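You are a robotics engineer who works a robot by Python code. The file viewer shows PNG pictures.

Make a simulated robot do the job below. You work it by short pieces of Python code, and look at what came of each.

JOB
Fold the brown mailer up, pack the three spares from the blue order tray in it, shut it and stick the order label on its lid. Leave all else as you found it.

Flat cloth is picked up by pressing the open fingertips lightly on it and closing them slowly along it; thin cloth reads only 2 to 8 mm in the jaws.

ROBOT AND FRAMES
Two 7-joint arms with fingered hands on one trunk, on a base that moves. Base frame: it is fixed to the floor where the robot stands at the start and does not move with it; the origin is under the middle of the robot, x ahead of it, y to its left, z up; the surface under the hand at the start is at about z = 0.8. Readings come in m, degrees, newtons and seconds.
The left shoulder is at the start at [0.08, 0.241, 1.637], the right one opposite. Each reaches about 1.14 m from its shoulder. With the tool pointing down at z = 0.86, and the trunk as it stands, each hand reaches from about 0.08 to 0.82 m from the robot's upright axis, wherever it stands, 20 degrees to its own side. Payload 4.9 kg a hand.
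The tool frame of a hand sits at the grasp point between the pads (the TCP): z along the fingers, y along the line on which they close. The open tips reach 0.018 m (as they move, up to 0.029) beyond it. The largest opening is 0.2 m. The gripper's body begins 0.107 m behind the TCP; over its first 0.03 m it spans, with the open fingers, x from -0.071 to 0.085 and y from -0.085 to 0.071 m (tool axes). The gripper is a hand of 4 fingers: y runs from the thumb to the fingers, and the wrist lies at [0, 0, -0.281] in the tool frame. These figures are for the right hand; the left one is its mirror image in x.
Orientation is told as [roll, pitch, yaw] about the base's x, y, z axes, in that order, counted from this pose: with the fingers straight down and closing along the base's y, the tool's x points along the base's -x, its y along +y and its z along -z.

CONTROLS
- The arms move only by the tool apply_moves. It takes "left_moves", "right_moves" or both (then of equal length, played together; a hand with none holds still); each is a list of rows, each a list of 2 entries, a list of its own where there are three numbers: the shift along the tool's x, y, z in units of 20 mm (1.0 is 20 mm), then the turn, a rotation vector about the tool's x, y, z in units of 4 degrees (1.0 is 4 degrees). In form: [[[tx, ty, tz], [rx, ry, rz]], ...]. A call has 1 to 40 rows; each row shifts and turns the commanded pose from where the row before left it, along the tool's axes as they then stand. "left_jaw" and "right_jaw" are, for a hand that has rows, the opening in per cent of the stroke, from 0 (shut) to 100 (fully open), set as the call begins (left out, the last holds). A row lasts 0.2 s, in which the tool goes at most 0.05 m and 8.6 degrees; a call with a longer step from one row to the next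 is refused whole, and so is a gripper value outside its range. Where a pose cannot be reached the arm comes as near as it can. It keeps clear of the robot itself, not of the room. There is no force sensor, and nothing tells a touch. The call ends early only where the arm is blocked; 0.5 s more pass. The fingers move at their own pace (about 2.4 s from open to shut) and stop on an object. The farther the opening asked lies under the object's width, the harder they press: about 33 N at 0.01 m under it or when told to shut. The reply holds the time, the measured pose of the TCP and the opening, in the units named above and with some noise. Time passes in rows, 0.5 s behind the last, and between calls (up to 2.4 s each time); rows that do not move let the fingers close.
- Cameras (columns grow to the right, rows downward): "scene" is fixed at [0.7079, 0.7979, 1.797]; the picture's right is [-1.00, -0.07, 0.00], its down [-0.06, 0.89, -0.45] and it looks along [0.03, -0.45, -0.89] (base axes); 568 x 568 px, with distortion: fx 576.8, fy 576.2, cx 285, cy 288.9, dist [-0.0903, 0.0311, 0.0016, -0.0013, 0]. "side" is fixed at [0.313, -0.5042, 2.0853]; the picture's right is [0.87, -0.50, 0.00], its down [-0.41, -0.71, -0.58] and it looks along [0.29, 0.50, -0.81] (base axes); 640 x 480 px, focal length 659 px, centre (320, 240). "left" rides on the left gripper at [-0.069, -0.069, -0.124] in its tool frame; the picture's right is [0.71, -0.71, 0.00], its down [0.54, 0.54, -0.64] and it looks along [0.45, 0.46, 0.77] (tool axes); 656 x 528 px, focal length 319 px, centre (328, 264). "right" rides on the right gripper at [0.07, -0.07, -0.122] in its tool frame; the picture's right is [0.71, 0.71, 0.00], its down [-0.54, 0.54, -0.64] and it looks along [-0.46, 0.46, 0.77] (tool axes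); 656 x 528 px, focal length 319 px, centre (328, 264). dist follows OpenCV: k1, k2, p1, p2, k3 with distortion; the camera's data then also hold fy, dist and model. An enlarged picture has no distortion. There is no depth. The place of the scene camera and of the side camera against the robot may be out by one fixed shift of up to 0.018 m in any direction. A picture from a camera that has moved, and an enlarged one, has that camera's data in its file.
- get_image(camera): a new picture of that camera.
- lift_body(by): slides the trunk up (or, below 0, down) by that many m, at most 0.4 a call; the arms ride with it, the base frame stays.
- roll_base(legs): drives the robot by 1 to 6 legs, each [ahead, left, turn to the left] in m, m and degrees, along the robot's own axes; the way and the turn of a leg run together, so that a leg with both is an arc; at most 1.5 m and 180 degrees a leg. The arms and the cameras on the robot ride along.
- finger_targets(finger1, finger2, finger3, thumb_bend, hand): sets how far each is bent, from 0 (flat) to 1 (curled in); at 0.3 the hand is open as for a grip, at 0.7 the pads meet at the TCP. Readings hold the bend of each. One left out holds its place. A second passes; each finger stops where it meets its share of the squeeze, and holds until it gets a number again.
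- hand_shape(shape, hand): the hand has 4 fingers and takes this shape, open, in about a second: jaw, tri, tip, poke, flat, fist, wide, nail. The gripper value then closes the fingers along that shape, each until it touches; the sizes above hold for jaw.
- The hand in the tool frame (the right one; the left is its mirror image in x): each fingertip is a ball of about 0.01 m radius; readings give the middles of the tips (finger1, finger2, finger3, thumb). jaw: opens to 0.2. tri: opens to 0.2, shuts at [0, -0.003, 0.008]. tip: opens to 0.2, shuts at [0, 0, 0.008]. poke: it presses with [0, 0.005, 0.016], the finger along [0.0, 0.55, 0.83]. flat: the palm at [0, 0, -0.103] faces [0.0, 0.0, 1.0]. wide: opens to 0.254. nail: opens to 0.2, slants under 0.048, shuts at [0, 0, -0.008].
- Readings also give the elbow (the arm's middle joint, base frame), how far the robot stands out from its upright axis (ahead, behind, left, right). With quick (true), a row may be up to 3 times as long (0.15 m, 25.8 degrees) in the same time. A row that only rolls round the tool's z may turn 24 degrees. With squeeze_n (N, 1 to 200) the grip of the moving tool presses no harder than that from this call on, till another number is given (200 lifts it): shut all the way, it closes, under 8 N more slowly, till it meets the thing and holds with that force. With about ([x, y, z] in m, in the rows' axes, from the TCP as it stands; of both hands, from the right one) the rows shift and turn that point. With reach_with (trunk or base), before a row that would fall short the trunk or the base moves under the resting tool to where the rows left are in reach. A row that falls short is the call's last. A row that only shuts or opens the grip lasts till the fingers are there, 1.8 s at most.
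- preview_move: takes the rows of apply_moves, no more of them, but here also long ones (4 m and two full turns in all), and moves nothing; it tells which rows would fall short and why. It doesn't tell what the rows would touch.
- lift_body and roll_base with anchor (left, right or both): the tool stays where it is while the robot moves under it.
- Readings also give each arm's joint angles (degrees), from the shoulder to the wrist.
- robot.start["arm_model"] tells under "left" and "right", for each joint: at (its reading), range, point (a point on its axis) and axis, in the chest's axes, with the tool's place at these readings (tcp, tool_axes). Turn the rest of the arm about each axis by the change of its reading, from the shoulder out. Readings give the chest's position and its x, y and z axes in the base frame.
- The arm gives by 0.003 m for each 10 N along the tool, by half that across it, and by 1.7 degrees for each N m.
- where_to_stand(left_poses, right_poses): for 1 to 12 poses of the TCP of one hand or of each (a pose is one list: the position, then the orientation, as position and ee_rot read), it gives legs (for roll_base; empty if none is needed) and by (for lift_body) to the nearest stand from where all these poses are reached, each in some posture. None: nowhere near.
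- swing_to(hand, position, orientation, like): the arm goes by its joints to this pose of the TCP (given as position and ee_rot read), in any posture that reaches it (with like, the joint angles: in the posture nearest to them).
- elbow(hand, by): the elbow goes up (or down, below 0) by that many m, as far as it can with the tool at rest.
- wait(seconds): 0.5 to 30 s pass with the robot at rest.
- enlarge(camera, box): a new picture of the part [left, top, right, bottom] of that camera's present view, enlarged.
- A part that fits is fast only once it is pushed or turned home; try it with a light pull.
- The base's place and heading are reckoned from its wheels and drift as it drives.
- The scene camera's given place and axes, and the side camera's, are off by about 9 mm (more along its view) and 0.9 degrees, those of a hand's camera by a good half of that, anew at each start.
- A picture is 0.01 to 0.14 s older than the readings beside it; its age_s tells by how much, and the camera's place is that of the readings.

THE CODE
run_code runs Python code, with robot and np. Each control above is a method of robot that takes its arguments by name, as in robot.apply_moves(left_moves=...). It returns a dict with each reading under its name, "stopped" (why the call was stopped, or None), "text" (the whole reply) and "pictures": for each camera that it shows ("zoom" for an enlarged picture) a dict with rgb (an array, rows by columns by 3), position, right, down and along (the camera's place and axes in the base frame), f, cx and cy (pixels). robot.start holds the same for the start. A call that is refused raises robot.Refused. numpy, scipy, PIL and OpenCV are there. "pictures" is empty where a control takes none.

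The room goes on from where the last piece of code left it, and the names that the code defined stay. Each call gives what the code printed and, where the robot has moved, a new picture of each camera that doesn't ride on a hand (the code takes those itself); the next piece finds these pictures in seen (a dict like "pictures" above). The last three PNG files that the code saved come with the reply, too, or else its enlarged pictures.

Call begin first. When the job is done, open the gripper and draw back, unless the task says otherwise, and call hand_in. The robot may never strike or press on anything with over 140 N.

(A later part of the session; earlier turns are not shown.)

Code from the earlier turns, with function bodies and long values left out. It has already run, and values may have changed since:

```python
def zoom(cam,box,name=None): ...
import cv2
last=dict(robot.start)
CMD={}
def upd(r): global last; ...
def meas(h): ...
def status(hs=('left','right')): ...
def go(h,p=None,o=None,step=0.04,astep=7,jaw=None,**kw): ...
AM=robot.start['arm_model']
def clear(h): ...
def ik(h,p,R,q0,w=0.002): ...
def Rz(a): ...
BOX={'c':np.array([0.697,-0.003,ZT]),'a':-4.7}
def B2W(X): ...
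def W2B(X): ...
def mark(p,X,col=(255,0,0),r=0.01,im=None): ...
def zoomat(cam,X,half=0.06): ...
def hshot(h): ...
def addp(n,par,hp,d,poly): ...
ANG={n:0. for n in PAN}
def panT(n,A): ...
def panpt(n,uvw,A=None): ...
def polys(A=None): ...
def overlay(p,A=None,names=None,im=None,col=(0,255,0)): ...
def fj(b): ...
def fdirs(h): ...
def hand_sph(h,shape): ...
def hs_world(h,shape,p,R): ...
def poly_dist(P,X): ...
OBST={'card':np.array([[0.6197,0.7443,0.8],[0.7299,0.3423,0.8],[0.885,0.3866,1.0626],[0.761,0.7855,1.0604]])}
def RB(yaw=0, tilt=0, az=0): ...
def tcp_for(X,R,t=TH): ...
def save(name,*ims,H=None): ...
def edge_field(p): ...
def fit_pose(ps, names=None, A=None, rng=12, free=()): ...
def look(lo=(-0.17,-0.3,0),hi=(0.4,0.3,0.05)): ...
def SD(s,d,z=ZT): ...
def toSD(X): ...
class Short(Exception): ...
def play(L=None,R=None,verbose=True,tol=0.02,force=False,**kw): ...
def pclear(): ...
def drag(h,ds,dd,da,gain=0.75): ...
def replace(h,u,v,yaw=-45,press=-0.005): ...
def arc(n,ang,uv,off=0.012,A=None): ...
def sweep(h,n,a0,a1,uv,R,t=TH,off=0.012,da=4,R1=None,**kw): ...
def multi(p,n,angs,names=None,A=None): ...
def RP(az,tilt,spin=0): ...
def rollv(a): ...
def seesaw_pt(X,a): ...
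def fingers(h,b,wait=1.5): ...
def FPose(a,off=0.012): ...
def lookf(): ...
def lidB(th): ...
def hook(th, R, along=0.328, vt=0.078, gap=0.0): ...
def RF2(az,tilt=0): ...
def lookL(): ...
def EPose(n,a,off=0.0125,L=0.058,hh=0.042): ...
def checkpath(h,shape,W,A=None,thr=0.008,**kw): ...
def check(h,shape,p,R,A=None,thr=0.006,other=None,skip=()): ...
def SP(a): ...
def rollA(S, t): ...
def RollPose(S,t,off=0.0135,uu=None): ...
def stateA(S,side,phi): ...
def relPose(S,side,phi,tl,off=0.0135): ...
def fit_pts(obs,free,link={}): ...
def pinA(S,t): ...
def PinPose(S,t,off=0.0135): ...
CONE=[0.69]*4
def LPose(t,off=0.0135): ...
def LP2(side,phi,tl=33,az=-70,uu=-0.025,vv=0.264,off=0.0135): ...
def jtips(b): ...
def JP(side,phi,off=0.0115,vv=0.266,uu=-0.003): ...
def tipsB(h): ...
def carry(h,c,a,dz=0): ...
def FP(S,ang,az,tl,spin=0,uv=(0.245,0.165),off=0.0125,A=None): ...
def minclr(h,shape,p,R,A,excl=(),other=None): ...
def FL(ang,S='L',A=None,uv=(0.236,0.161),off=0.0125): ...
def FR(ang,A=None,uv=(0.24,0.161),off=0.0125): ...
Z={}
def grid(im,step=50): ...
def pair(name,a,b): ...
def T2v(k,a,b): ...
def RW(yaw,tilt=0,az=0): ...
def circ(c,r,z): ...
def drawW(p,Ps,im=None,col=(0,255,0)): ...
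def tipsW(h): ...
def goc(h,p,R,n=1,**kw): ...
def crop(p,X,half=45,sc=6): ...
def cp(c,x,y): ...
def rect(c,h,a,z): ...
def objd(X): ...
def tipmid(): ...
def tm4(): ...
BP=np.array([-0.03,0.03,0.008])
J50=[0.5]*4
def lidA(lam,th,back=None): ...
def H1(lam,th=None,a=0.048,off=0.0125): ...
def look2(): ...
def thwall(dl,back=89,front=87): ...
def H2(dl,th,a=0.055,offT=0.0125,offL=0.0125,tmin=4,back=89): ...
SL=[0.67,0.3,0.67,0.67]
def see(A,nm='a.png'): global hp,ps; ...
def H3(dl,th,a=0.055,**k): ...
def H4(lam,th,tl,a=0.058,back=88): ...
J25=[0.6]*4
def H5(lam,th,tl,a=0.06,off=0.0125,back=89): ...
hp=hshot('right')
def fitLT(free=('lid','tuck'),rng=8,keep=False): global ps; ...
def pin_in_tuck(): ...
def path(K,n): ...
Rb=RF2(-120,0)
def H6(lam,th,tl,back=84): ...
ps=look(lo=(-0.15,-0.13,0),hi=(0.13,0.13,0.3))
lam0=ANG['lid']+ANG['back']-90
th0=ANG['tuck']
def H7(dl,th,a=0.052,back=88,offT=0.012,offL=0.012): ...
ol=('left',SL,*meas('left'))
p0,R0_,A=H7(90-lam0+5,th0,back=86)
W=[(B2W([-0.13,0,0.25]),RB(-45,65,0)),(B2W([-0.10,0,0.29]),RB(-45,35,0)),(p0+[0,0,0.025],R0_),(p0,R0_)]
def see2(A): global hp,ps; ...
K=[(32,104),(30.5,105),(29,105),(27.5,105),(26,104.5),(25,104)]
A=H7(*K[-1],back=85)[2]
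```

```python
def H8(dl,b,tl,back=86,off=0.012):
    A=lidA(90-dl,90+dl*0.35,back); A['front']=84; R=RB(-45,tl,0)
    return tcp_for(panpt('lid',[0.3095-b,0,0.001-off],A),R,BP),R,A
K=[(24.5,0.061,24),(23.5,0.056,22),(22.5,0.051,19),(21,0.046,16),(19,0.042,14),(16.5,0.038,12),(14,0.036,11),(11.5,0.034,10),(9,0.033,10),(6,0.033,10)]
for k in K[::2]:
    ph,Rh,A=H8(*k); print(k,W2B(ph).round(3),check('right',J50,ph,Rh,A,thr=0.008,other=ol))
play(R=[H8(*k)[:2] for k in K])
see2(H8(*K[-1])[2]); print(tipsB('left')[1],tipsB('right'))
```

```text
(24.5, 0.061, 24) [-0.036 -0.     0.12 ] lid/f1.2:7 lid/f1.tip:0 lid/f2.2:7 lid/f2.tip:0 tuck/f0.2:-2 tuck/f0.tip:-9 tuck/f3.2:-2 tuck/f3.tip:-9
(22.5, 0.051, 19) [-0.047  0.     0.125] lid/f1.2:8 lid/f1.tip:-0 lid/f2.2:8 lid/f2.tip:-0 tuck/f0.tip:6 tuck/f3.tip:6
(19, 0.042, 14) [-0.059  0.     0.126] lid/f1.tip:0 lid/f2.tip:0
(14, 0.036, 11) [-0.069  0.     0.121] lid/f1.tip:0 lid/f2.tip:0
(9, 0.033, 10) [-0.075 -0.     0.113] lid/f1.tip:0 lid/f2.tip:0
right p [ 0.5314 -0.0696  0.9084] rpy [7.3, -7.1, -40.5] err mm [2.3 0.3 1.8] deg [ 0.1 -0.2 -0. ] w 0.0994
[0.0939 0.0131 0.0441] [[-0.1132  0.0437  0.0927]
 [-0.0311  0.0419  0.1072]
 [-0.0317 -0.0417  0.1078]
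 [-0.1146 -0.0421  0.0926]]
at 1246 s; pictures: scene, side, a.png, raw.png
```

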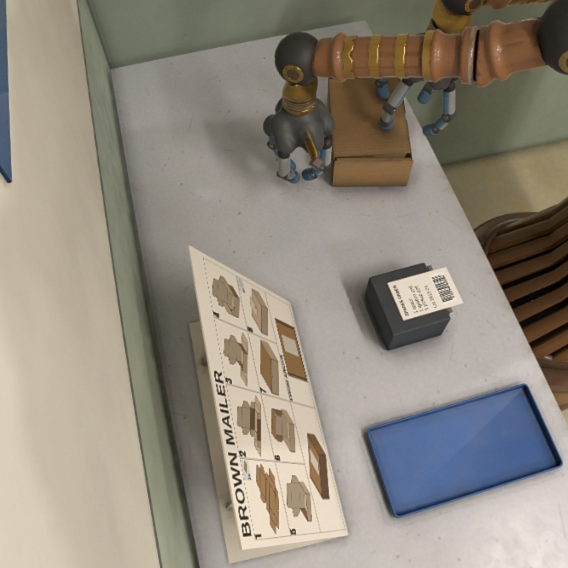

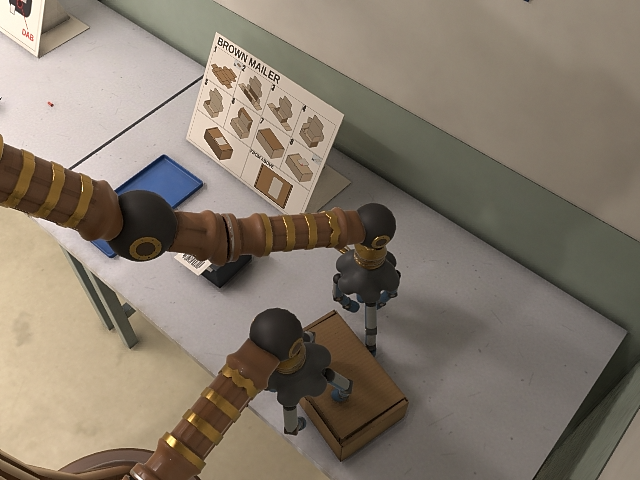

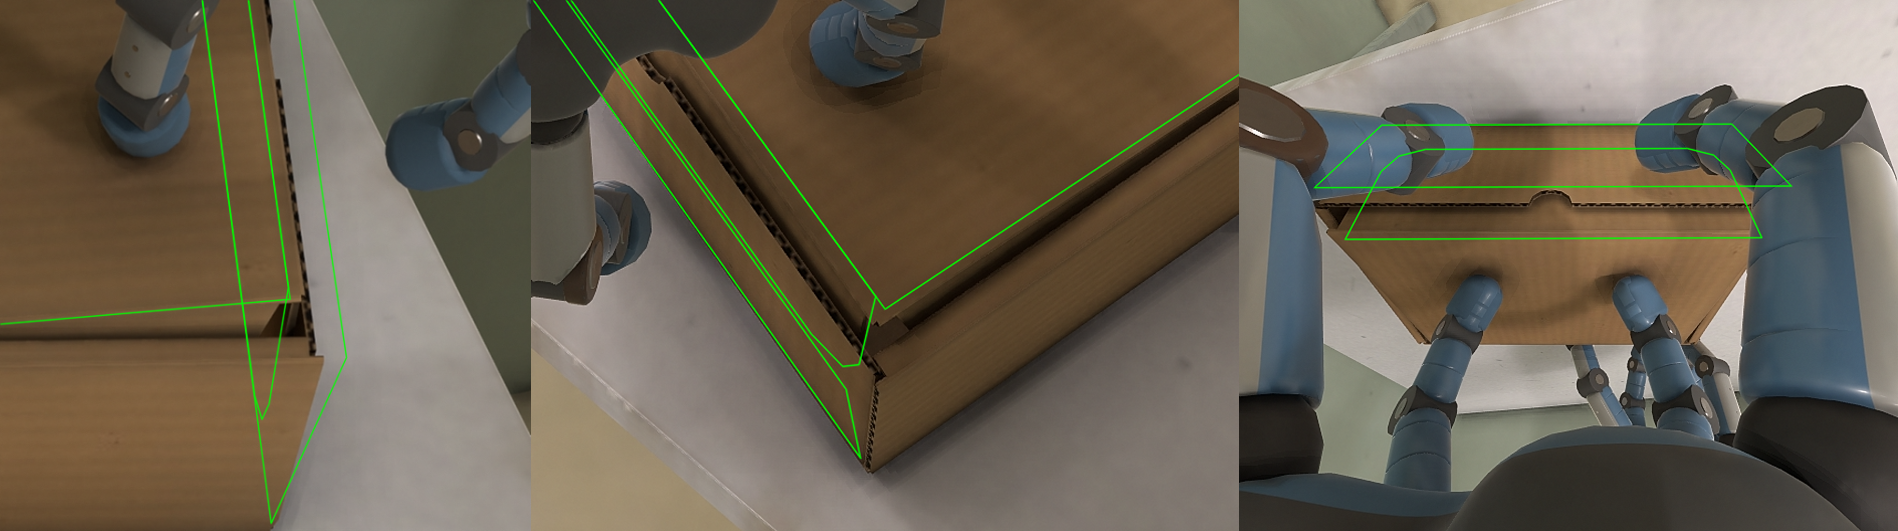

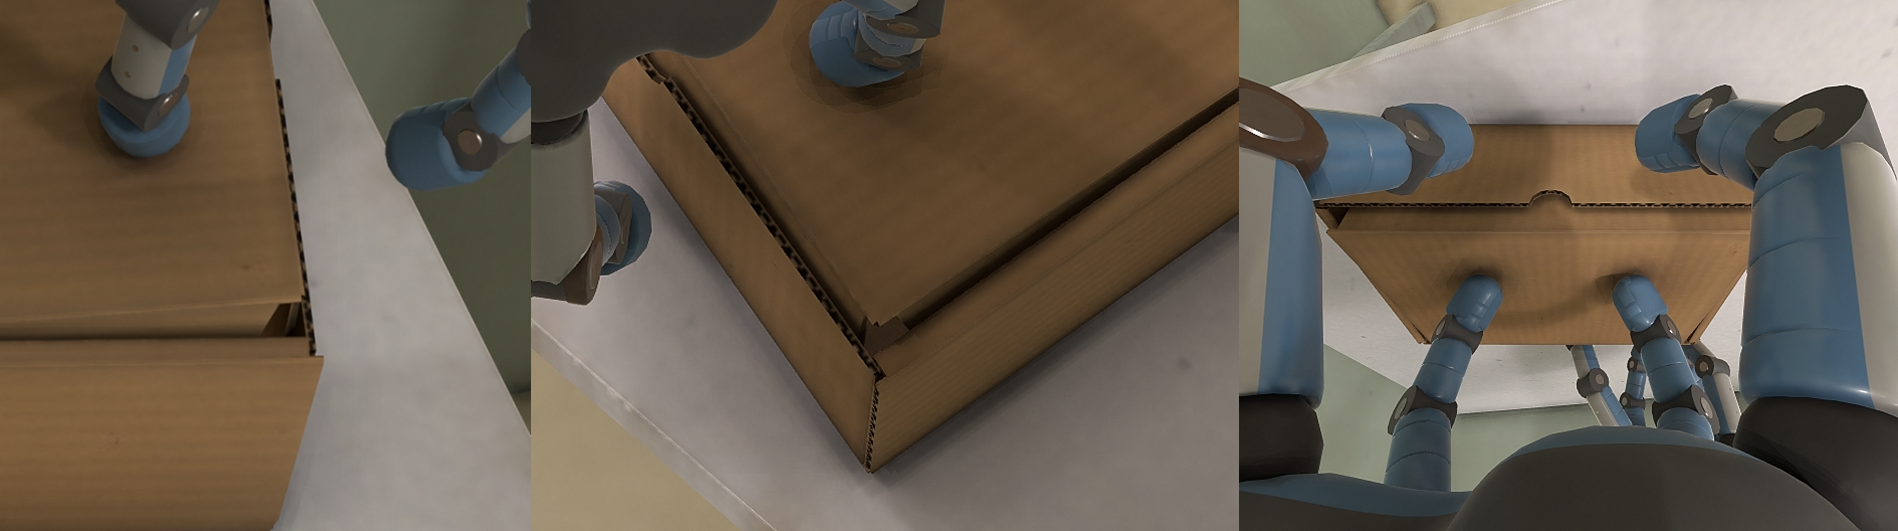

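```python
K=[(4,0.033,10),(2,0.033,10),(0.5,0.033,10),(-0.8,0.033,10),(-1.5,0.033,10)]
play(R=[H8(*k,back=87)[:2] for k in K]); print(tipsB('right'))
upd(robot.wait(seconds=8)); a=hshot('right')['rgb']; a2=zoomat('scene',B2W([-0.06,0.10,0.1]),0.075)['rgb']
p,R=CMD['right']; go('right',p+[0,0,0.012],R,step=0.002); go('right',p+[0,0,0.05],R,step=0.02); upd(robot.wait(seconds=2))
see2(H8(0,0.03,10,back=88)[2]); save('b.png',a2,a)
```

```text
right p [ 0.5257 -0.071   0.8943] rpy [7.4, -7.1, -40.5] err mm [ 0.1 -0.8  3. ] deg [ 0.2 -0.2 -0. ] w 0.1004
[[-0.119   0.0428  0.0786]
 [-0.0356  0.0415  0.0944]
 [-0.0371 -0.0434  0.0941]
 [-0.1204 -0.043   0.0784]]
right p [ 0.5287 -0.0706  0.9042] rpy [7.1, -7.1, -40.4] err mm [ 3.1 -0.4  0.9] deg [-0. -0.  0.] w 0.1
right p [ 0.5291 -0.0701  0.9425] rpy [7.2, -7.1, -40.4] err mm [3.5 0.1 1.2] deg [ 0.  -0.1  0.1] w 0.1
at 1260 s; pictures: scene, side, a.png, raw.png, b.png
```

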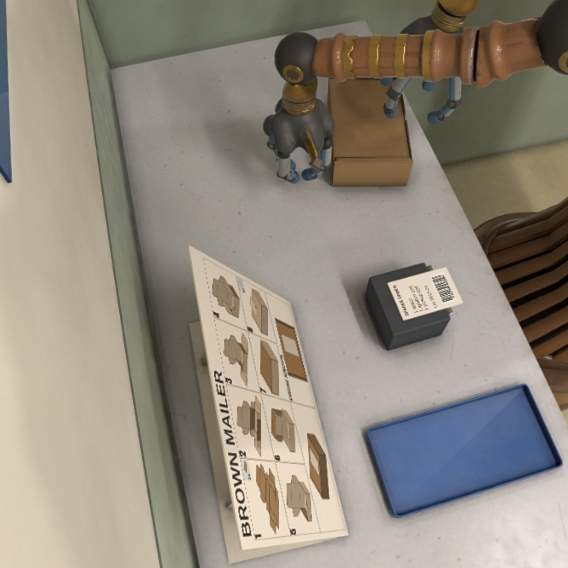

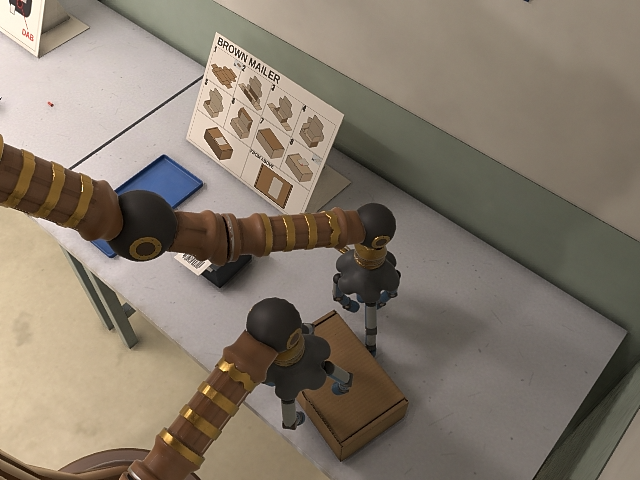

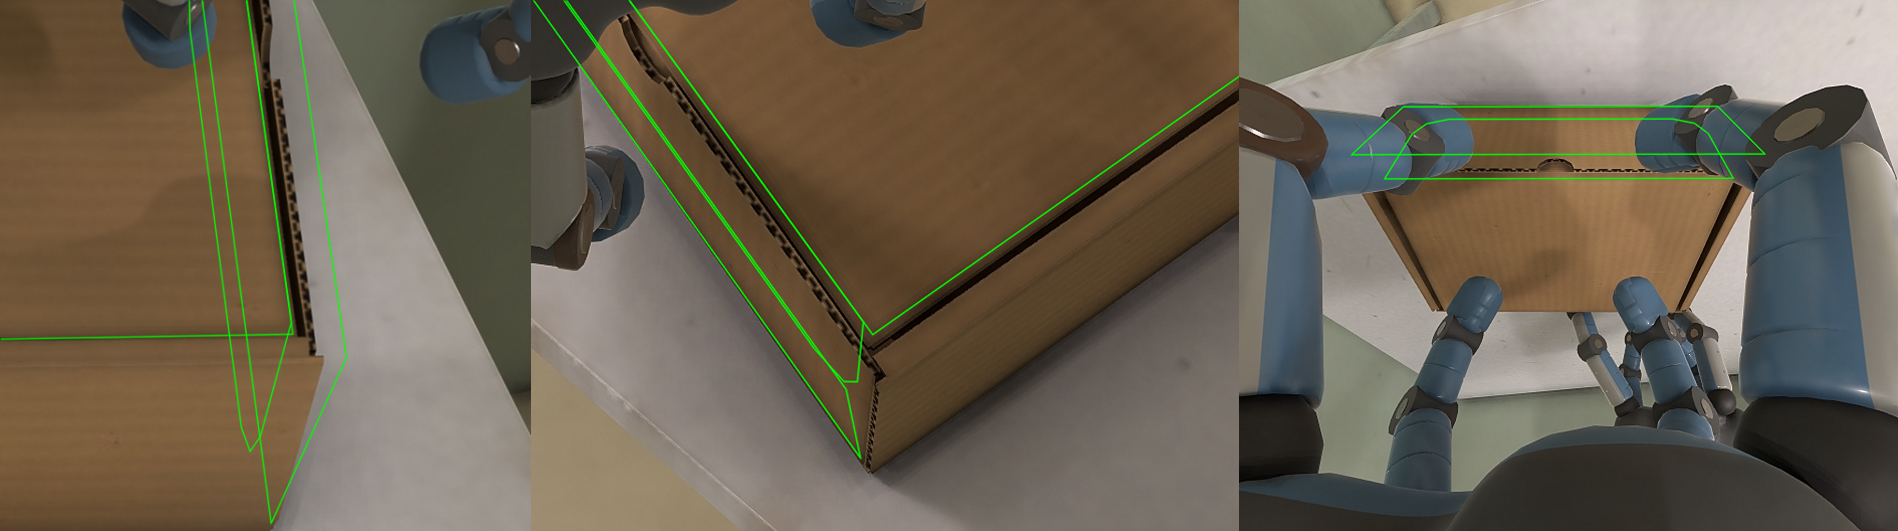

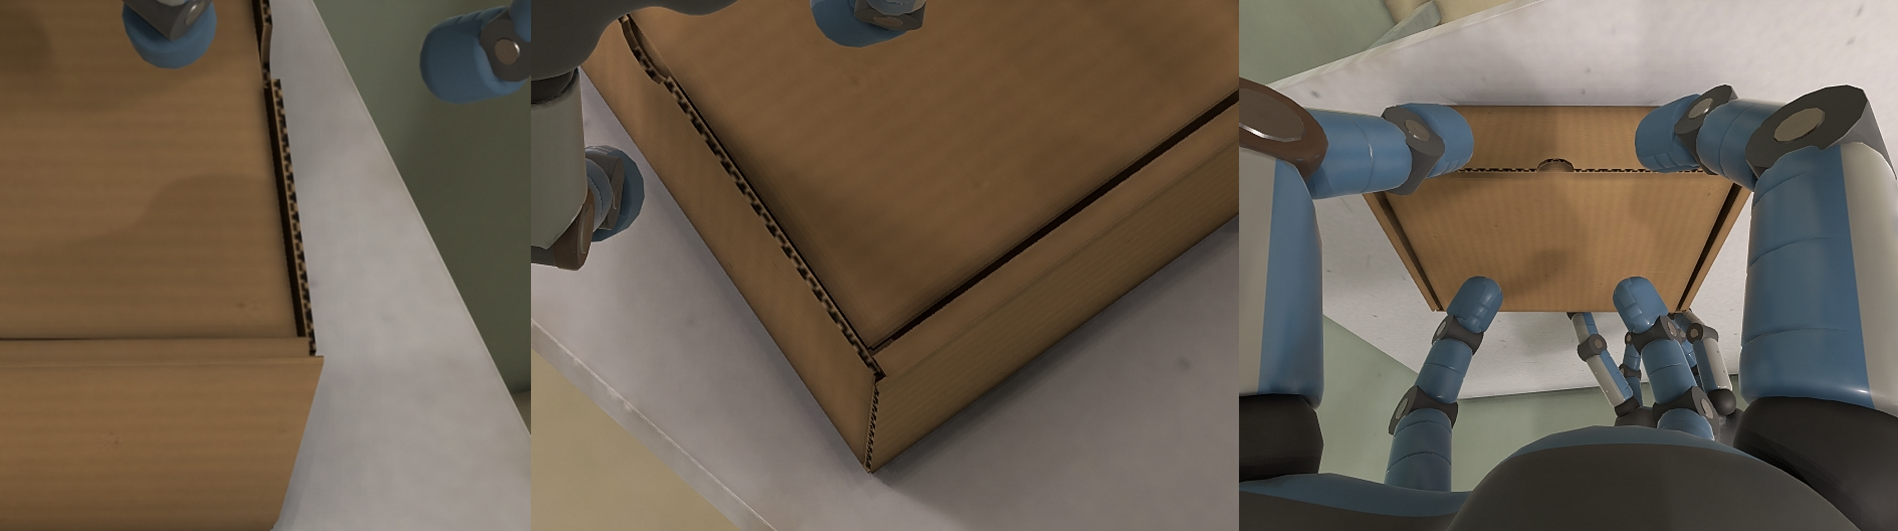

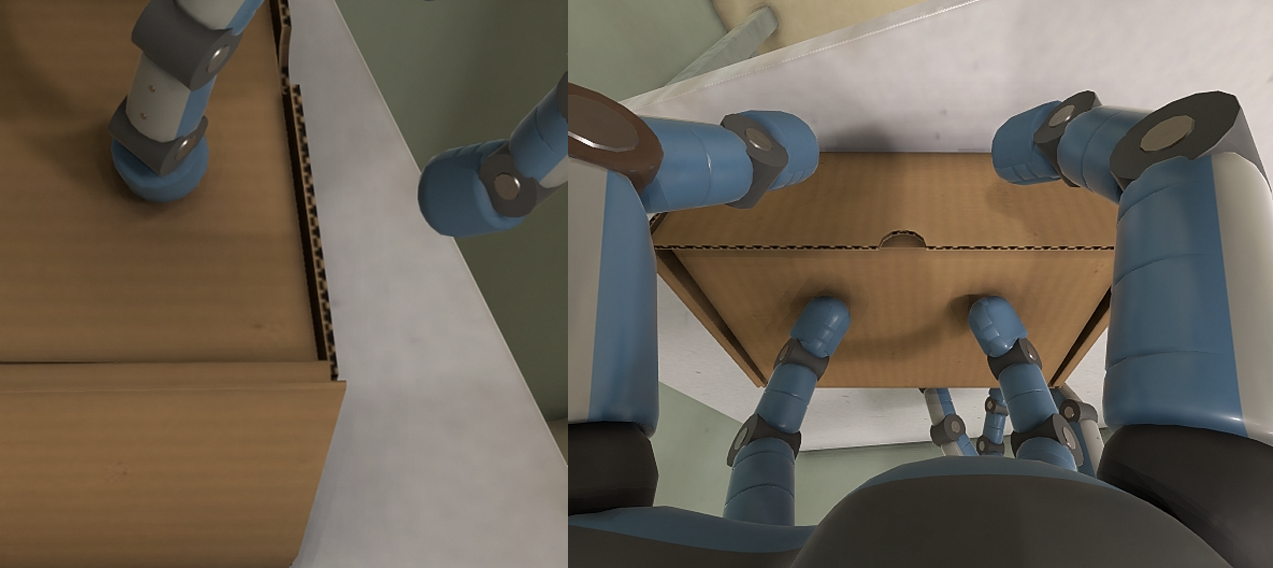

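```python
go('right',[0.42,-0.27,1.0],RB(-45,10,0)); clear('right')
go('left',CMD['left'][0]+Rz(BOX['a'])@[0.02,0.02,0.0],Rb,step=0.01); go('left',B2W([0.15,0.16,0.17]),Rb); go('left',[0.34,0.06,1.02],RF2(-50,0))
ANG.update(back=89,lid=91.5,tuck=88,front=90)
ps=look(lo=(-0.12,-0.14,0),hi=(0.12,0.14,0.1)); fit_pose(ps,names=['floor','sideL','sideR','back','front'],rng=6)
save('a.png',ps[0]['rgb'],ps[1]['rgb'])
Z['lab']=[zoomat('scene',[0.515,0.34,0.865],0.1),zoomat('side',[0.515,0.34,0.865],0.085)]
pair('b.png',*[z['rgb'] for z in Z['lab']])
save('c.png',zoom('side',[190,110,320,225])['rgb'],zoom('scene',[260,300,350,510])['rgb'],H=700)
```

```text
right p [ 0.4201 -0.2714  1.0011] rpy [7.2, -7.1, -40.4] err mm [ 0.1 -1.4  1.1] deg [ 0.  -0.1  0.1] w 0.1
right elbow [-0.0379 -0.3099  1.1899] wall clr elbow 0.429 wrist 0.325 q [-23.9, -22.2, 22.4, 129.3, 8.6, -98.1, -44.3]
left p [0.764  0.0776 0.8526] rpy [0.2, -0.2, 154.9] err mm [ 0.5 -0.9  0.4] deg [-0.1  0.3  0.1] w 0.0096
left p [0.7402 0.1115 0.9712] rpy [0.1, -0.1, 154.9] err mm [-0.3  2.3  1.2] deg [-0.   0.1  0.1] w 0.0096
left p [0.3397 0.0604 1.0159] rpy [0.0, -0.1, -134.9] err mm [-0.3  0.4 -4.1] deg [-0.1  0.1  0.1] w 0.0096
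pose [ 0.6051 -0.0633  4.8626] n 257 med 0.3
at 1269 s; pictures: scene, side, a.png, b.png, c.png
```

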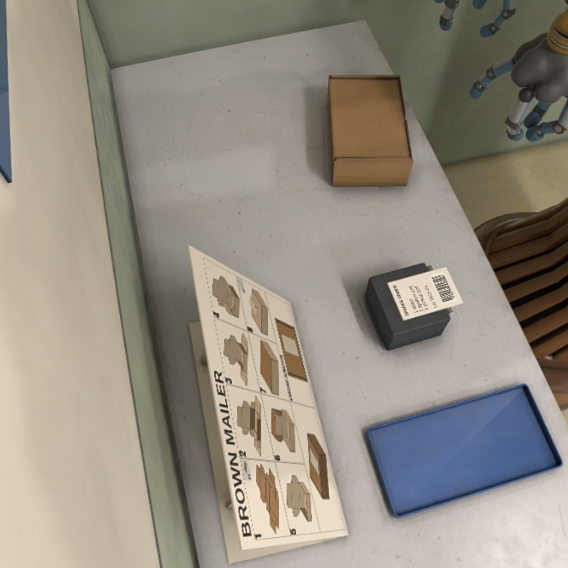

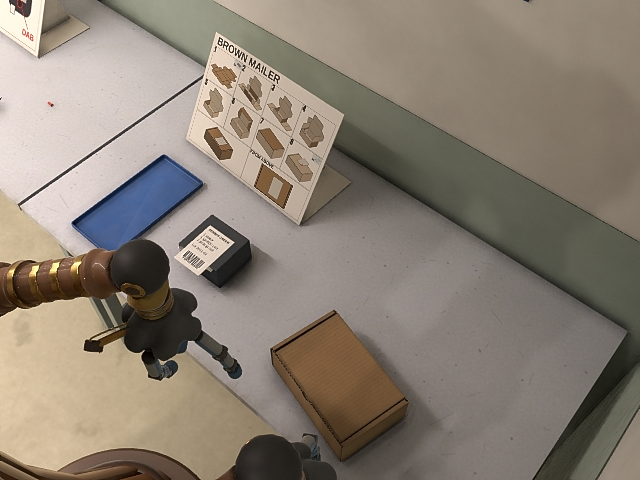

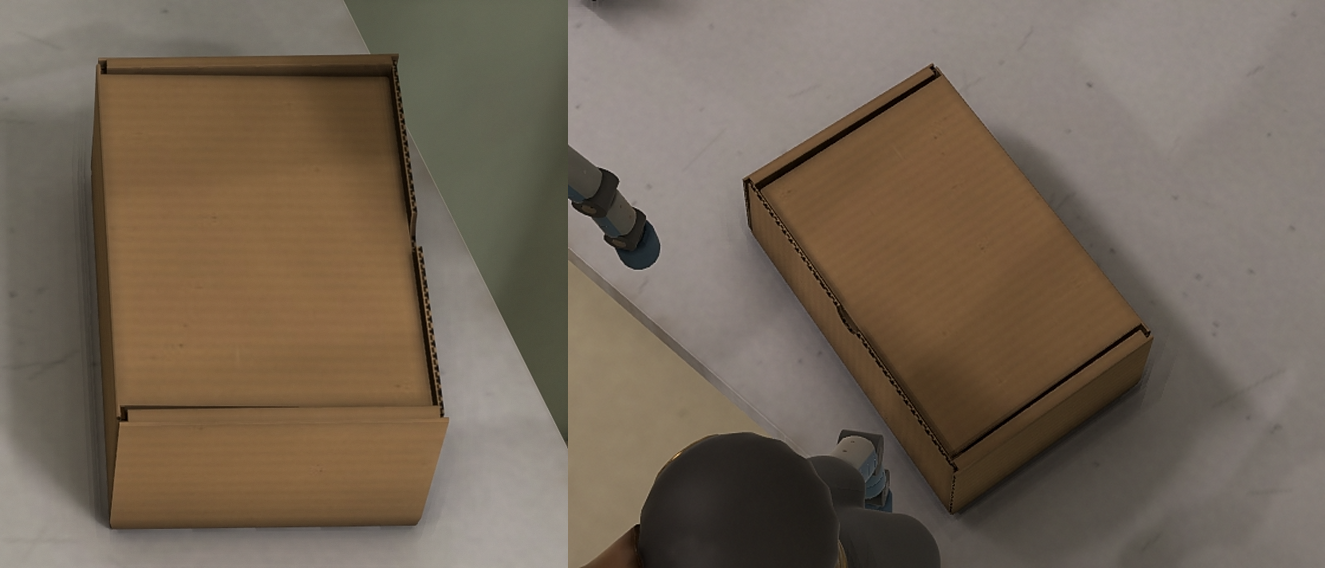

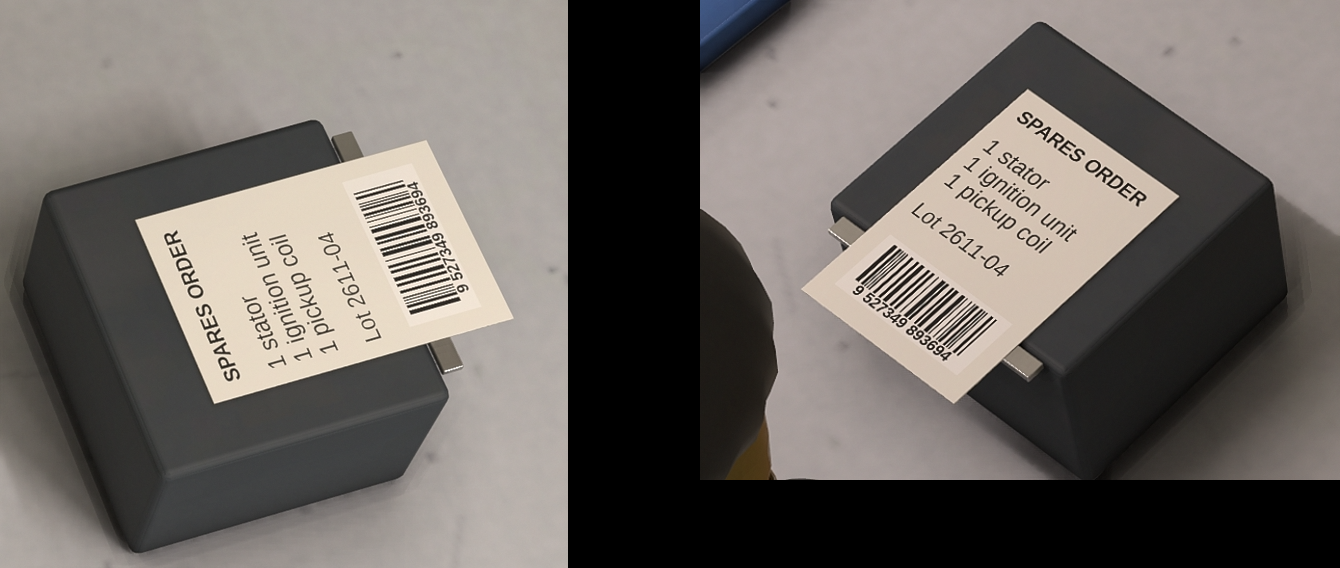

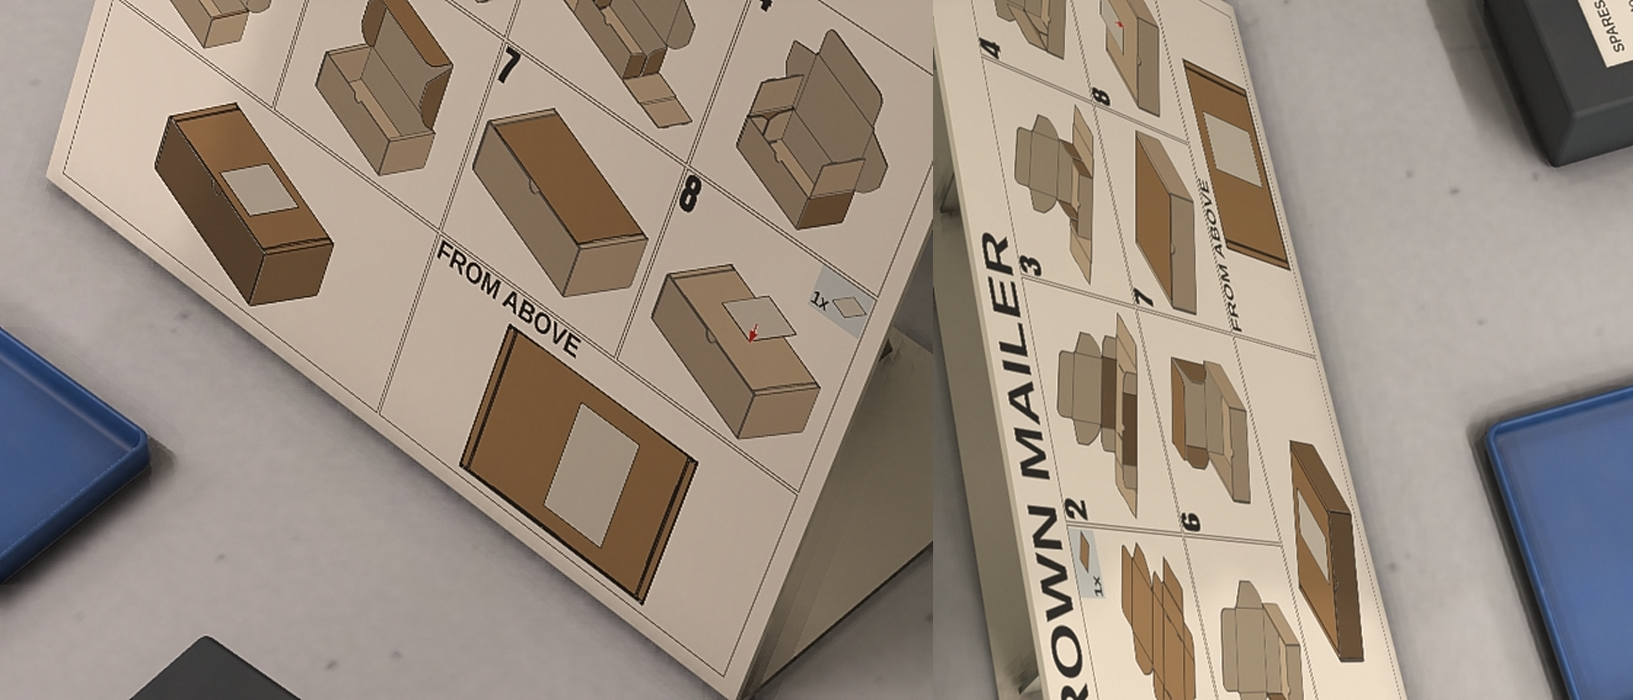

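```python
status()
```

```text
left p [0.3397 0.0604 1.0159] rpy [0.0, -0.1, -134.9] err mm [-0.3  0.4 -4.1] deg [-0.1  0.1  0.1] w 0.0096
right p [ 0.4193 -0.2701  1.0006] rpy [7.1, -7.1, -40.4] err mm [-0.7 -0.1  0.6] deg [-0. -0.  0.] w 0.1
at 1269 s; pictures: none, as the robot has not moved
```

```python
print(OBST)
a=zoomat('scene',[0.51,0.34,0.87],0.11); b=zoomat('side',[0.51,0.34,0.87],0.11)
Z['lab2']=[a,b]
print(a['rgb'].shape,b['rgb'].shape)
save('a.png',a['rgb'],b['rgb'],H=700)
s=robot.get_image(camera='scene')['pictures']['scene']; t=robot.get_image(camera='side')['pictures']['side']
save('b.png',s['rgb'],t['rgb'],H=700)
print(last['left_joint angles'],last['right_joint angles'])
```

```text
{'card': array([[0.6197, 0.7443, 0.8   ],
       [0.7299, 0.3423, 0.8   ],
       [0.885 , 0.3866, 1.0626],
       [0.761 , 0.7855, 1.0604]]), 'pr_top': array([[0.5025, 0.2769, 0.8725],
       [0.6022, 0.3128, 0.8725],
       [0.5603, 0.4213, 0.8725],
       [0.4606, 0.383 , 0.8725]]), 'pr0': array([[0.5025, 0.2769, 0.8725],
       [0.6022, 0.3128, 0.8725],
       [0.6022, 0.3128, 0.8   ],
       [0.5025, 0.2769, 0.8   ]]), 'pr1': array([[0.6022, 0.3128, 0.8725],
       [0.5603, 0.4213, 0.8725],
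       [0.5603, 0.4213, 0.8   ],
       [0.6022, 0.3128, 0.8   ]]), 'pr2': array([[0.5603, 0.4213, 0.8725],
       [0.4606, 0.383 , 0.8725],
       [0.4606, 0.383 , 0.8   ],
       [0.5603, 0.4213, 0.8   ]]), 'pr3': array([[0.4606, 0.383 , 0.8725],
       [0.5025, 0.2769, 0.8725],
       [0.5025, 0.2769, 0.8   ],
       [0.4606, 0.383 , 0.8   ]]), 'label': array([[0.4641, 0.283 , 0.875 ],
       [0.5698, 0.3229, 0.875 ],
       [0.5429, 0.3939, 0.875 ],
       [0.4372, 0.354 , 0.875 ]])}
(568, 568, 3) (480, 640, 3)
[-40.9, -15.8, 5.0, 128.6, 1.6, -112.8, -8.2] [-23.9, -22.0, 22.4, 128.9, 8.5, -98.1, -44.3]
at 1269 s; pictures: a.png, b.png
```

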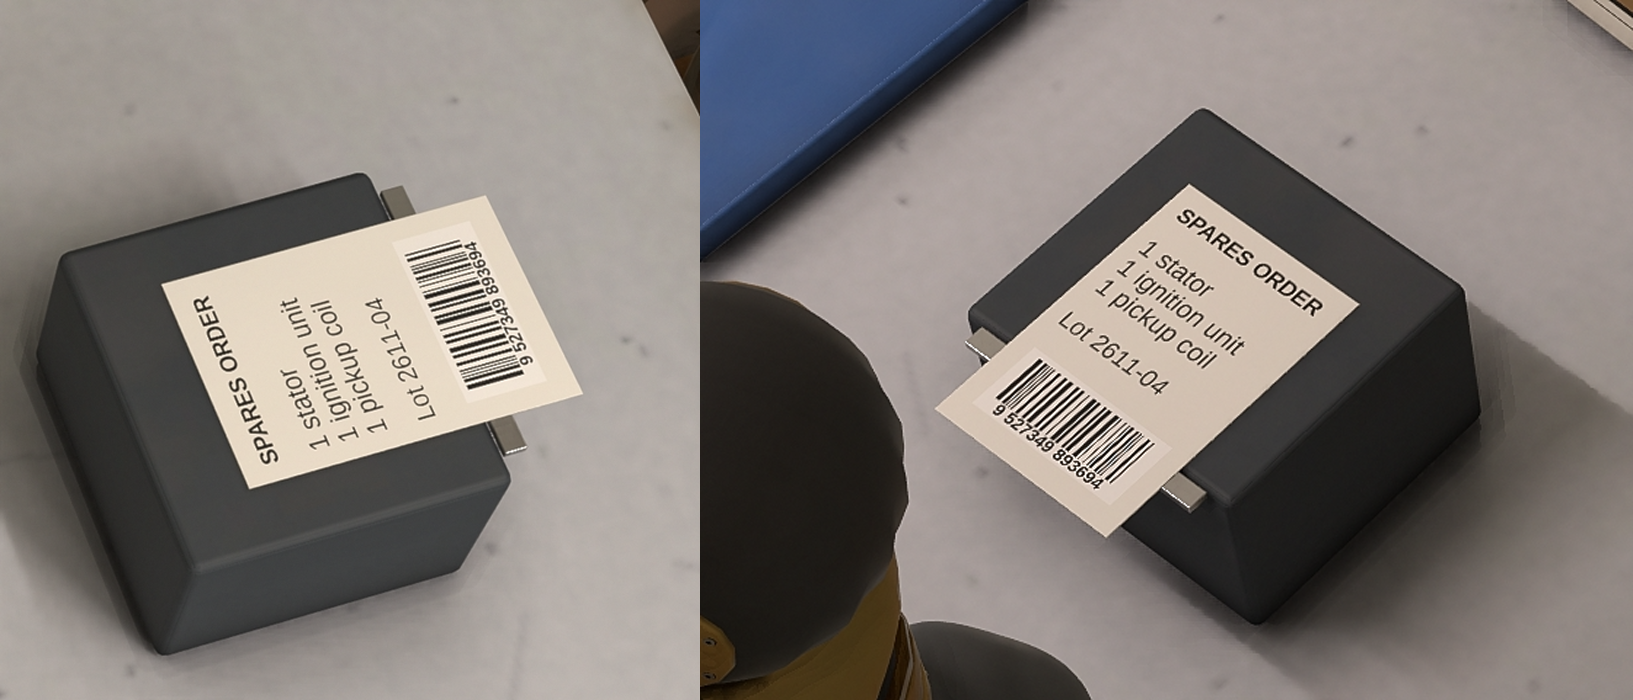

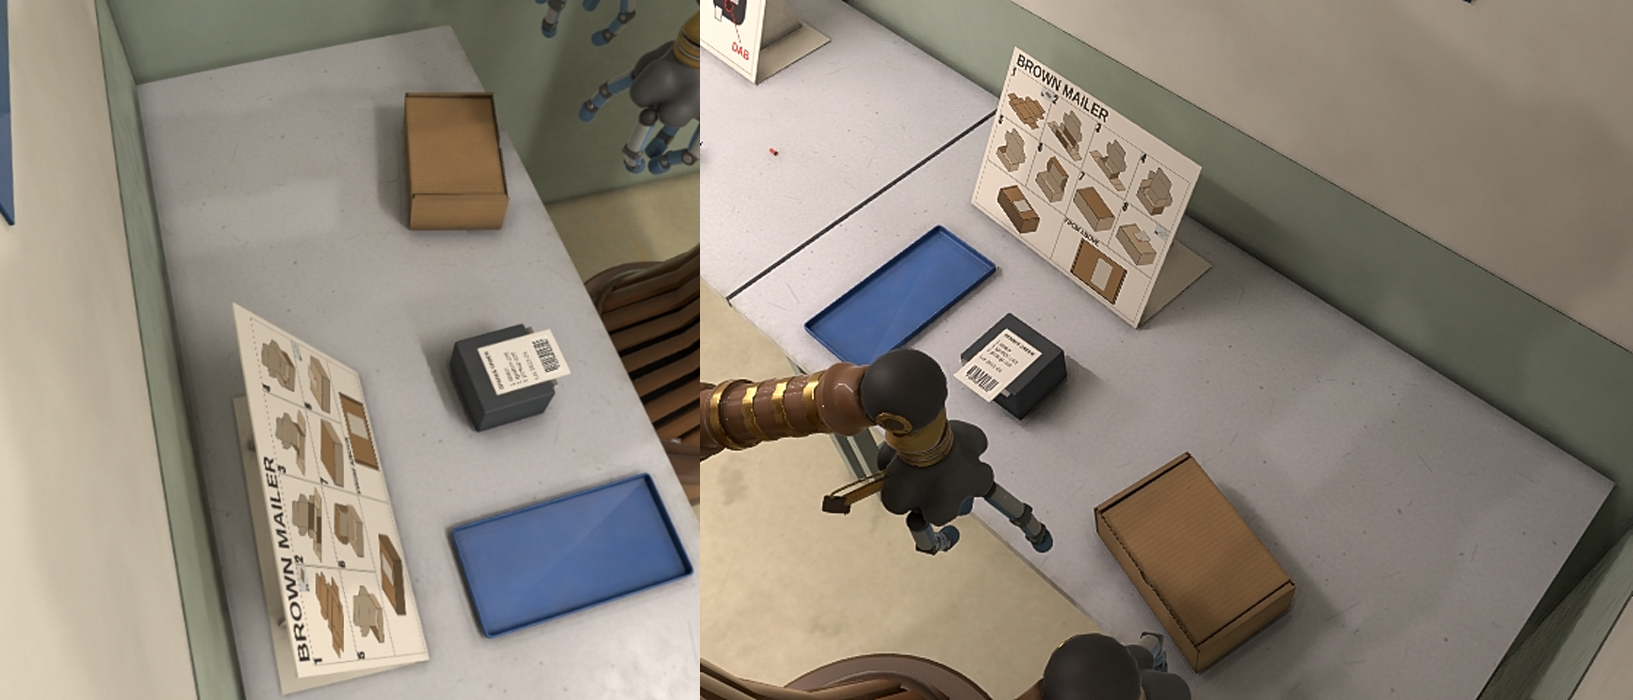

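```python
L4=[T2v('lab',(135,219),(1179,196)),T2v('lab',(214,403),(1028,89)),T2v('lab',(513,318),(802,289)),T2v('lab',(427,141),(954,403))]
bar=[T2v('lab',(343,134),(1036,374)),T2v('lab',(454,369),(836,225))]
for b in (0.3,0.4,0.5,0.6,0.65,0.7): print(b,fj(b).round(4))
print(CONE,J50,J25,SL)
print(np.array(AM['left']['range']))
print({k:v for k,v in last.items() if 'stand' in k or 'out' in k})
c=zoom('side',[240,135,330,225]); d=zoom('side',[190,110,260,180])
save('a.png',c['rgb'],d['rgb'],H=700)
```

```text
lab [0.57   0.323  0.8753] 0.6
lab [0.543  0.3937 0.8749] 0.9
lab [0.4371 0.3532 0.875 ] 1.1
lab [0.4639 0.2831 0.8751] 1.2
lab [0.4938 0.2811 0.8731] 1.1
lab [0.4586 0.3739 0.8733] 1.1
0.3 [ 0.094 -0.059  0.107 -0.019  0.11   0.008]
0.4 [ 0.094 -0.061  0.094 -0.019  0.085  0.008]
0.5 [ 0.086 -0.056  0.074 -0.016  0.06   0.008]
0.6 [ 0.073 -0.05   0.053 -0.014  0.035  0.008]
0.65 [ 0.0625 -0.0495  0.0415 -0.0135  0.0227  0.008 ]
0.7 [ 0.052  -0.049   0.03   -0.013   0.0105  0.008 ]
[0.69, 0.69, 0.69, 0.69] [0.5, 0.5, 0.5, 0.5] [0.6, 0.6, 0.6, 0.6] [0.67, 0.3, 0.67, 0.67]
[[-107.  107.]
 [ -66.  124.]
 [-147.  147.]
 [   2.  147.]
 [-164.  164.]
 [-115.  115.]
 [-172.  172.]]
{"left joints allow a turn about the tool's z of": [190.0, -190.0], 'stands out': [0.496, 0.3, 0.381, 0.372]}
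at 1269 s; pictures: a.png
```

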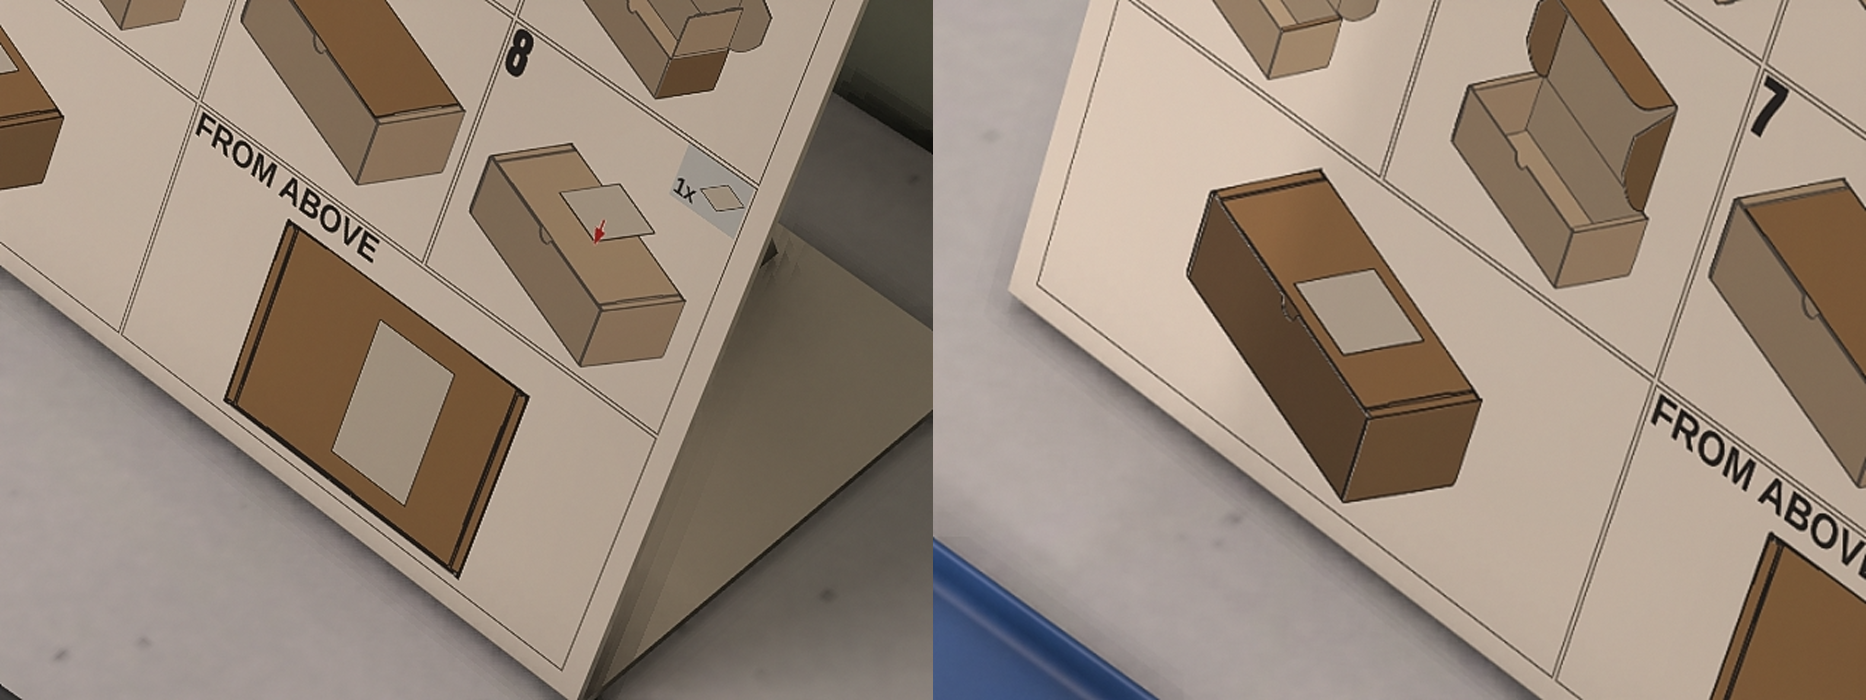

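```python
Hm=cv2.getPerspectiveTransform(np.float32([(288,219),(529,396),(458,579),(224,402)]),np.float32([(1,1),(1,-1),(-1,-1),(-1,1)]))
print(cv2.perspectiveTransform(np.float32([[(380,320),(454,375),(405,506),(331,451)]]),Hm))
for n,P in polys(None).items(): print(n,W2B(P).min(0).round(4),W2B(P).max(0).round(4))
L4=np.array(L4); LN=(L4[2]+L4[3])/2; LF=(L4[0]+L4[1])/2; eL=(LF-LN); print(np.linalg.norm(eL)); eL/=np.linalg.norm(eL); aL=np.degrees(np.arctan2(eL[1],eL[0])); print(LN,aL,[(b-LN)@eL for b in bar])
q0=last['left_joint angles']
for spin in (45,135,-45,-135):
  for tilt in (70,80,88):
    R=RW(aL+spin,tilt,aL); p=LN+eL*0.003
    best=None
    for qs in (q0,[-10,0,0,100,0,0,0],[0,10,0,90,90,-40,0],[0,10,0,90,-90,40,0]):
        q,e=ik('left',p,R,qs)
        if best is None or e<best[1]-1e-3: best=(q,e)
    print(spin,tilt,np.round(best[0]),round(best[1],3),'cam',(R@np.array([-0.069,-0.069,-0.124])).round(3),check('left',J25,p,R,thr=0.012))
```

```text
[[[ 0.7177  0.1455]
  [ 0.7141 -0.4701]
  [-0.7146 -0.473 ]
  [-0.7211  0.1529]]]
floor [-0.0775 -0.12    0.001 ] [0.0775 0.12   0.001 ]
front [-0.0775 -0.1175  0.001 ] [-0.0775  0.1175  0.081 ]
back [ 0.0775 -0.1175  0.001 ] [0.0789 0.1175 0.082 ]
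lid [-0.0721 -0.1095  0.0807] [0.0789 0.1095 0.082 ]
tuck [-0.0741 -0.105   0.0052] [-0.0721  0.105   0.0807]
fearL [-0.0775  0.1175  0.004 ] [-0.0045  0.12    0.0785]
bearL [0.0046 0.1175 0.004 ] [0.0789 0.1175 0.0795]
flapL [-0.0656  0.1095  0.0095] [0.0764 0.1107 0.082 ]
sideL [-0.0785  0.12    0.001 ] [0.0785 0.12   0.083 ]
stripL [-0.075   0.1145  0.083 ] [0.075 0.12  0.083]
innerL [-0.0745  0.1145  0.0035] [0.0745 0.1145 0.083 ]
fearR [-0.0775 -0.1175  0.004 ] [-0.0045 -0.1175  0.0785]
bearR [ 0.0046 -0.1175  0.004 ] [ 0.0789 -0.1175  0.0795]
flapR [-0.0656 -0.1095  0.0095] [ 0.0764 -0.1083  0.082 ]
sideR [-0.0785 -0.12    0.001 ] [ 0.0785 -0.12    0.083 ]
stripR [-0.075 -0.12   0.083] [ 0.075  -0.1145  0.083 ]
innerR [-0.0745 -0.1145  0.0035] [ 0.0745 -0.1145  0.083 ]
0.11336170127699177
[0.4505 0.3182 0.875 ] 20.760953554553236 [np.float64(0.02736829522527703), np.float64(0.027275720152107465)]
45 70 [-106.  -45.   16.   92.  -50.  -88.  -92.] 0.001 cam [-0.078 -0.029  0.134] pr_top/f0.2:12 pr_top/f0.tip:4 pr_top/f3.tip:4 pr3/f0.2:12 pr3/f0.tip:4 pr3/f1.tip:8 pr3/f2.tip:8 pr3/f3.tip:4 label/f0.2:4 label/f0.tip:-2 label/f1.2:5 label/f1.tip:3 label/f2.2:5 label/f2.tip:3 label/f3.2:4 label/f3.tip:-2
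45 80 [-106.  -39.   15.   82.  -58.  -93.  -88.] 0.001 cam [-0.098 -0.037  0.118] pr_top/f0.tip:8 pr_top/f3.tip:8 pr3/f0.tip:8 pr3/f1.2:11 pr3/f1.tip:3 pr3/f2.2:11 pr3/f2.tip:4 pr3/f3.tip:8 label/f0.2:5 label/f0.tip:0 label/f1.2:5 label/f1.tip:3 label/f2.2:5 label/f2.tip:3 label/f3.2:5 label/f3.tip:0
45 88 [-106.  -35.   16.   73.  -65.  -97.  -84.] 0.001 cam [-0.113 -0.043  0.102] table/palm:10 pr_top/f0.tip:11 pr_top/f1.tip:9 pr_top/f2.tip:9 pr_top/f3.tip:12 pr3/f0.tip:11 pr3/f1.2:7 pr3/f1.tip:-0 pr3/f2.2:7 pr3/f2.tip:0 pr3/f3.tip:12 label/f0.2:5 label/f0.tip:1 label/f1.2:5 label/f1.tip:2 label/f2.2:5 label/f2.tip:2 label/f3.2:5 label/f3.tip:1
135 70 [-93. -42.  17.  92. -59. -80.  -8.] 0.001 cam [-0.144  0.05   0.042] pr_top/f2.tip:4 pr_top/f3.2:12 pr_top/f3.tip:4 pr3/f0.tip:8 pr3/f1.tip:8 pr3/f2.tip:4 pr3/f3.2:12 pr3/f3.tip:4 label/f0.2:5 label/f0.tip:3 label/f1.2:5 label/f1.tip:3 label/f2.2:4 label/f2.tip:-2 label/f3.2:4 label/f3.tip:-2
135 80 [-98. -38.  15.  82. -64. -88.  -0.] 0.001 cam [-0.149  0.048  0.022] pr_top/f2.tip:8 pr_top/f3.tip:8 pr3/f0.2:11 pr3/f0.tip:3 pr3/f1.2:11 pr3/f1.tip:4 pr3/f2.tip:8 pr3/f3.tip:8 label/f0.2:5 label/f0.tip:3 label/f1.2:5 label/f1.tip:3 label/f2.2:5 label/f2.tip:0 label/f3.2:5 label/f3.tip:0
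135 88 [-103.  -34.   16.   73.  -68.  -95.    5.] 0.001 cam [-0.15   0.047  0.004] table/palm:10 pr_top/f0.tip:9 pr_top/f1.tip:9 pr_top/f2.tip:12 pr_top/f3.tip:11 pr3/f0.2:7 pr3/f0.tip:-0 pr3/f1.2:7 pr3/f1.tip:0 pr3/f2.tip:12 pr3/f3.tip:11 label/f0.2:5 label/f0.tip:2 label/f1.2:5 label/f1.tip:2 label/f2.2:5 label/f2.tip:1 label/f3.2:5 label/f3.tip:1
-45 70 [ 23. -33.  -8.  92.  26.  13.  17.] 0.001 cam [-0.074 -0.133  0.042] pr_top/f0.tip:4 pr_top/f1.2:12 pr_top/f1.tip:4 pr3/f0.tip:4 pr3/f1.2:12 pr3/f1.tip:4 pr3/f2.tip:8 pr3/f3.tip:8 label/f0.2:4 label/f0.tip:-2 label/f1.2:4 label/f1.tip:-2 label/f2.2:5 label/f2.tip:3 label/f3.2:5 label/f3.tip:3
-45 80 [ 12. -30.  -6.  82.  27.  31.  21.] 0.001 cam [-0.08  -0.135  0.022] pr_top/f0.tip:8 pr_top/f1.tip:8 pr3/f0.tip:8 pr3/f1.tip:8 pr3/f2.2:11 pr3/f2.tip:3 pr3/f3.2:11 pr3/f3.tip:4 label/f0.2:5 label/f0.tip:0 label/f1.2:5 label/f1.tip:0 label/f2.2:5 label/f2.tip:3 label/f3.2:5 label/f3.tip:3
-45 88 [  8. -26.  -5.  73.  25.  45.  25.] 0.001 cam [-0.081 -0.135  0.004] table/palm:10 pr_top/f0.tip:12 pr_top/f1.tip:11 pr_top/f2.tip:9 pr_top/f3.tip:9 pr3/f0.tip:12 pr3/f1.tip:11 pr3/f2.2:7 pr3/f2.tip:-0 pr3/f3.2:7 pr3/f3.tip:0 label/f0.2:5 label/f0.tip:1 label/f1.2:5 label/f1.tip:1 label/f2.2:5 label/f2.tip:2 label/f3.2:5 label/f3.tip:2
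-135 70 [-77. -39.  16.  92. -68. -69.  77.] 0.002 cam [-0.14  -0.053 -0.049] pr_top/f1.tip:4 pr_top/f2.2:12 pr_top/f2.tip:4 pr3/f0.tip:8 pr3/f1.tip:4 pr3/f2.2:12 pr3/f2.tip:4 pr3/f3.tip:8 label/f0.2:5 label/f0.tip:3 label/f1.2:4 label/f1.tip:-2 label/f2.2:4 label/f2.tip:-2 label/f3.2:5 label/f3.tip:3
-135 80 [-87. -36.  15.  82. -72. -81.  87.] 0.002 cam [-0.13  -0.049 -0.075] table/cam:8 pr_top/f1.tip:8 pr_top/f2.tip:8 pr3/f0.2:11 pr3/f0.tip:4 pr3/f1.tip:8 pr3/f2.tip:8 pr3/f3.2:11 pr3/f3.tip:3 label/f0.2:5 label/f0.tip:3 label/f1.2:5 label/f1.tip:0 label/f2.2:5 label/f2.tip:0 label/f3.2:5 label/f3.tip:3
-135 88 [-94. -33.  16.  73. -74. -90.  93.] 0.002 cam [-0.119 -0.045 -0.093] table/palm:10 table/cam:-4 pr_top/f0.tip:9 pr_top/f1.tip:12 pr_top/f2.tip:11 pr_top/f3.tip:9 pr3/f0.2:7 pr3/f0.tip:0 pr3/f1.tip:12 pr3/f2.tip:11 pr3/f3.2:7 pr3/f3.tip:-0 label/f0.2:5 label/f0.tip:2 label/f1.2:5 label/f1.tip:1 label/f2.2:5 label/f2.tip:1 label/f3.2:5 label/f3.tip:2
at 1269 s; pictures: none, as the robot has not moved
```

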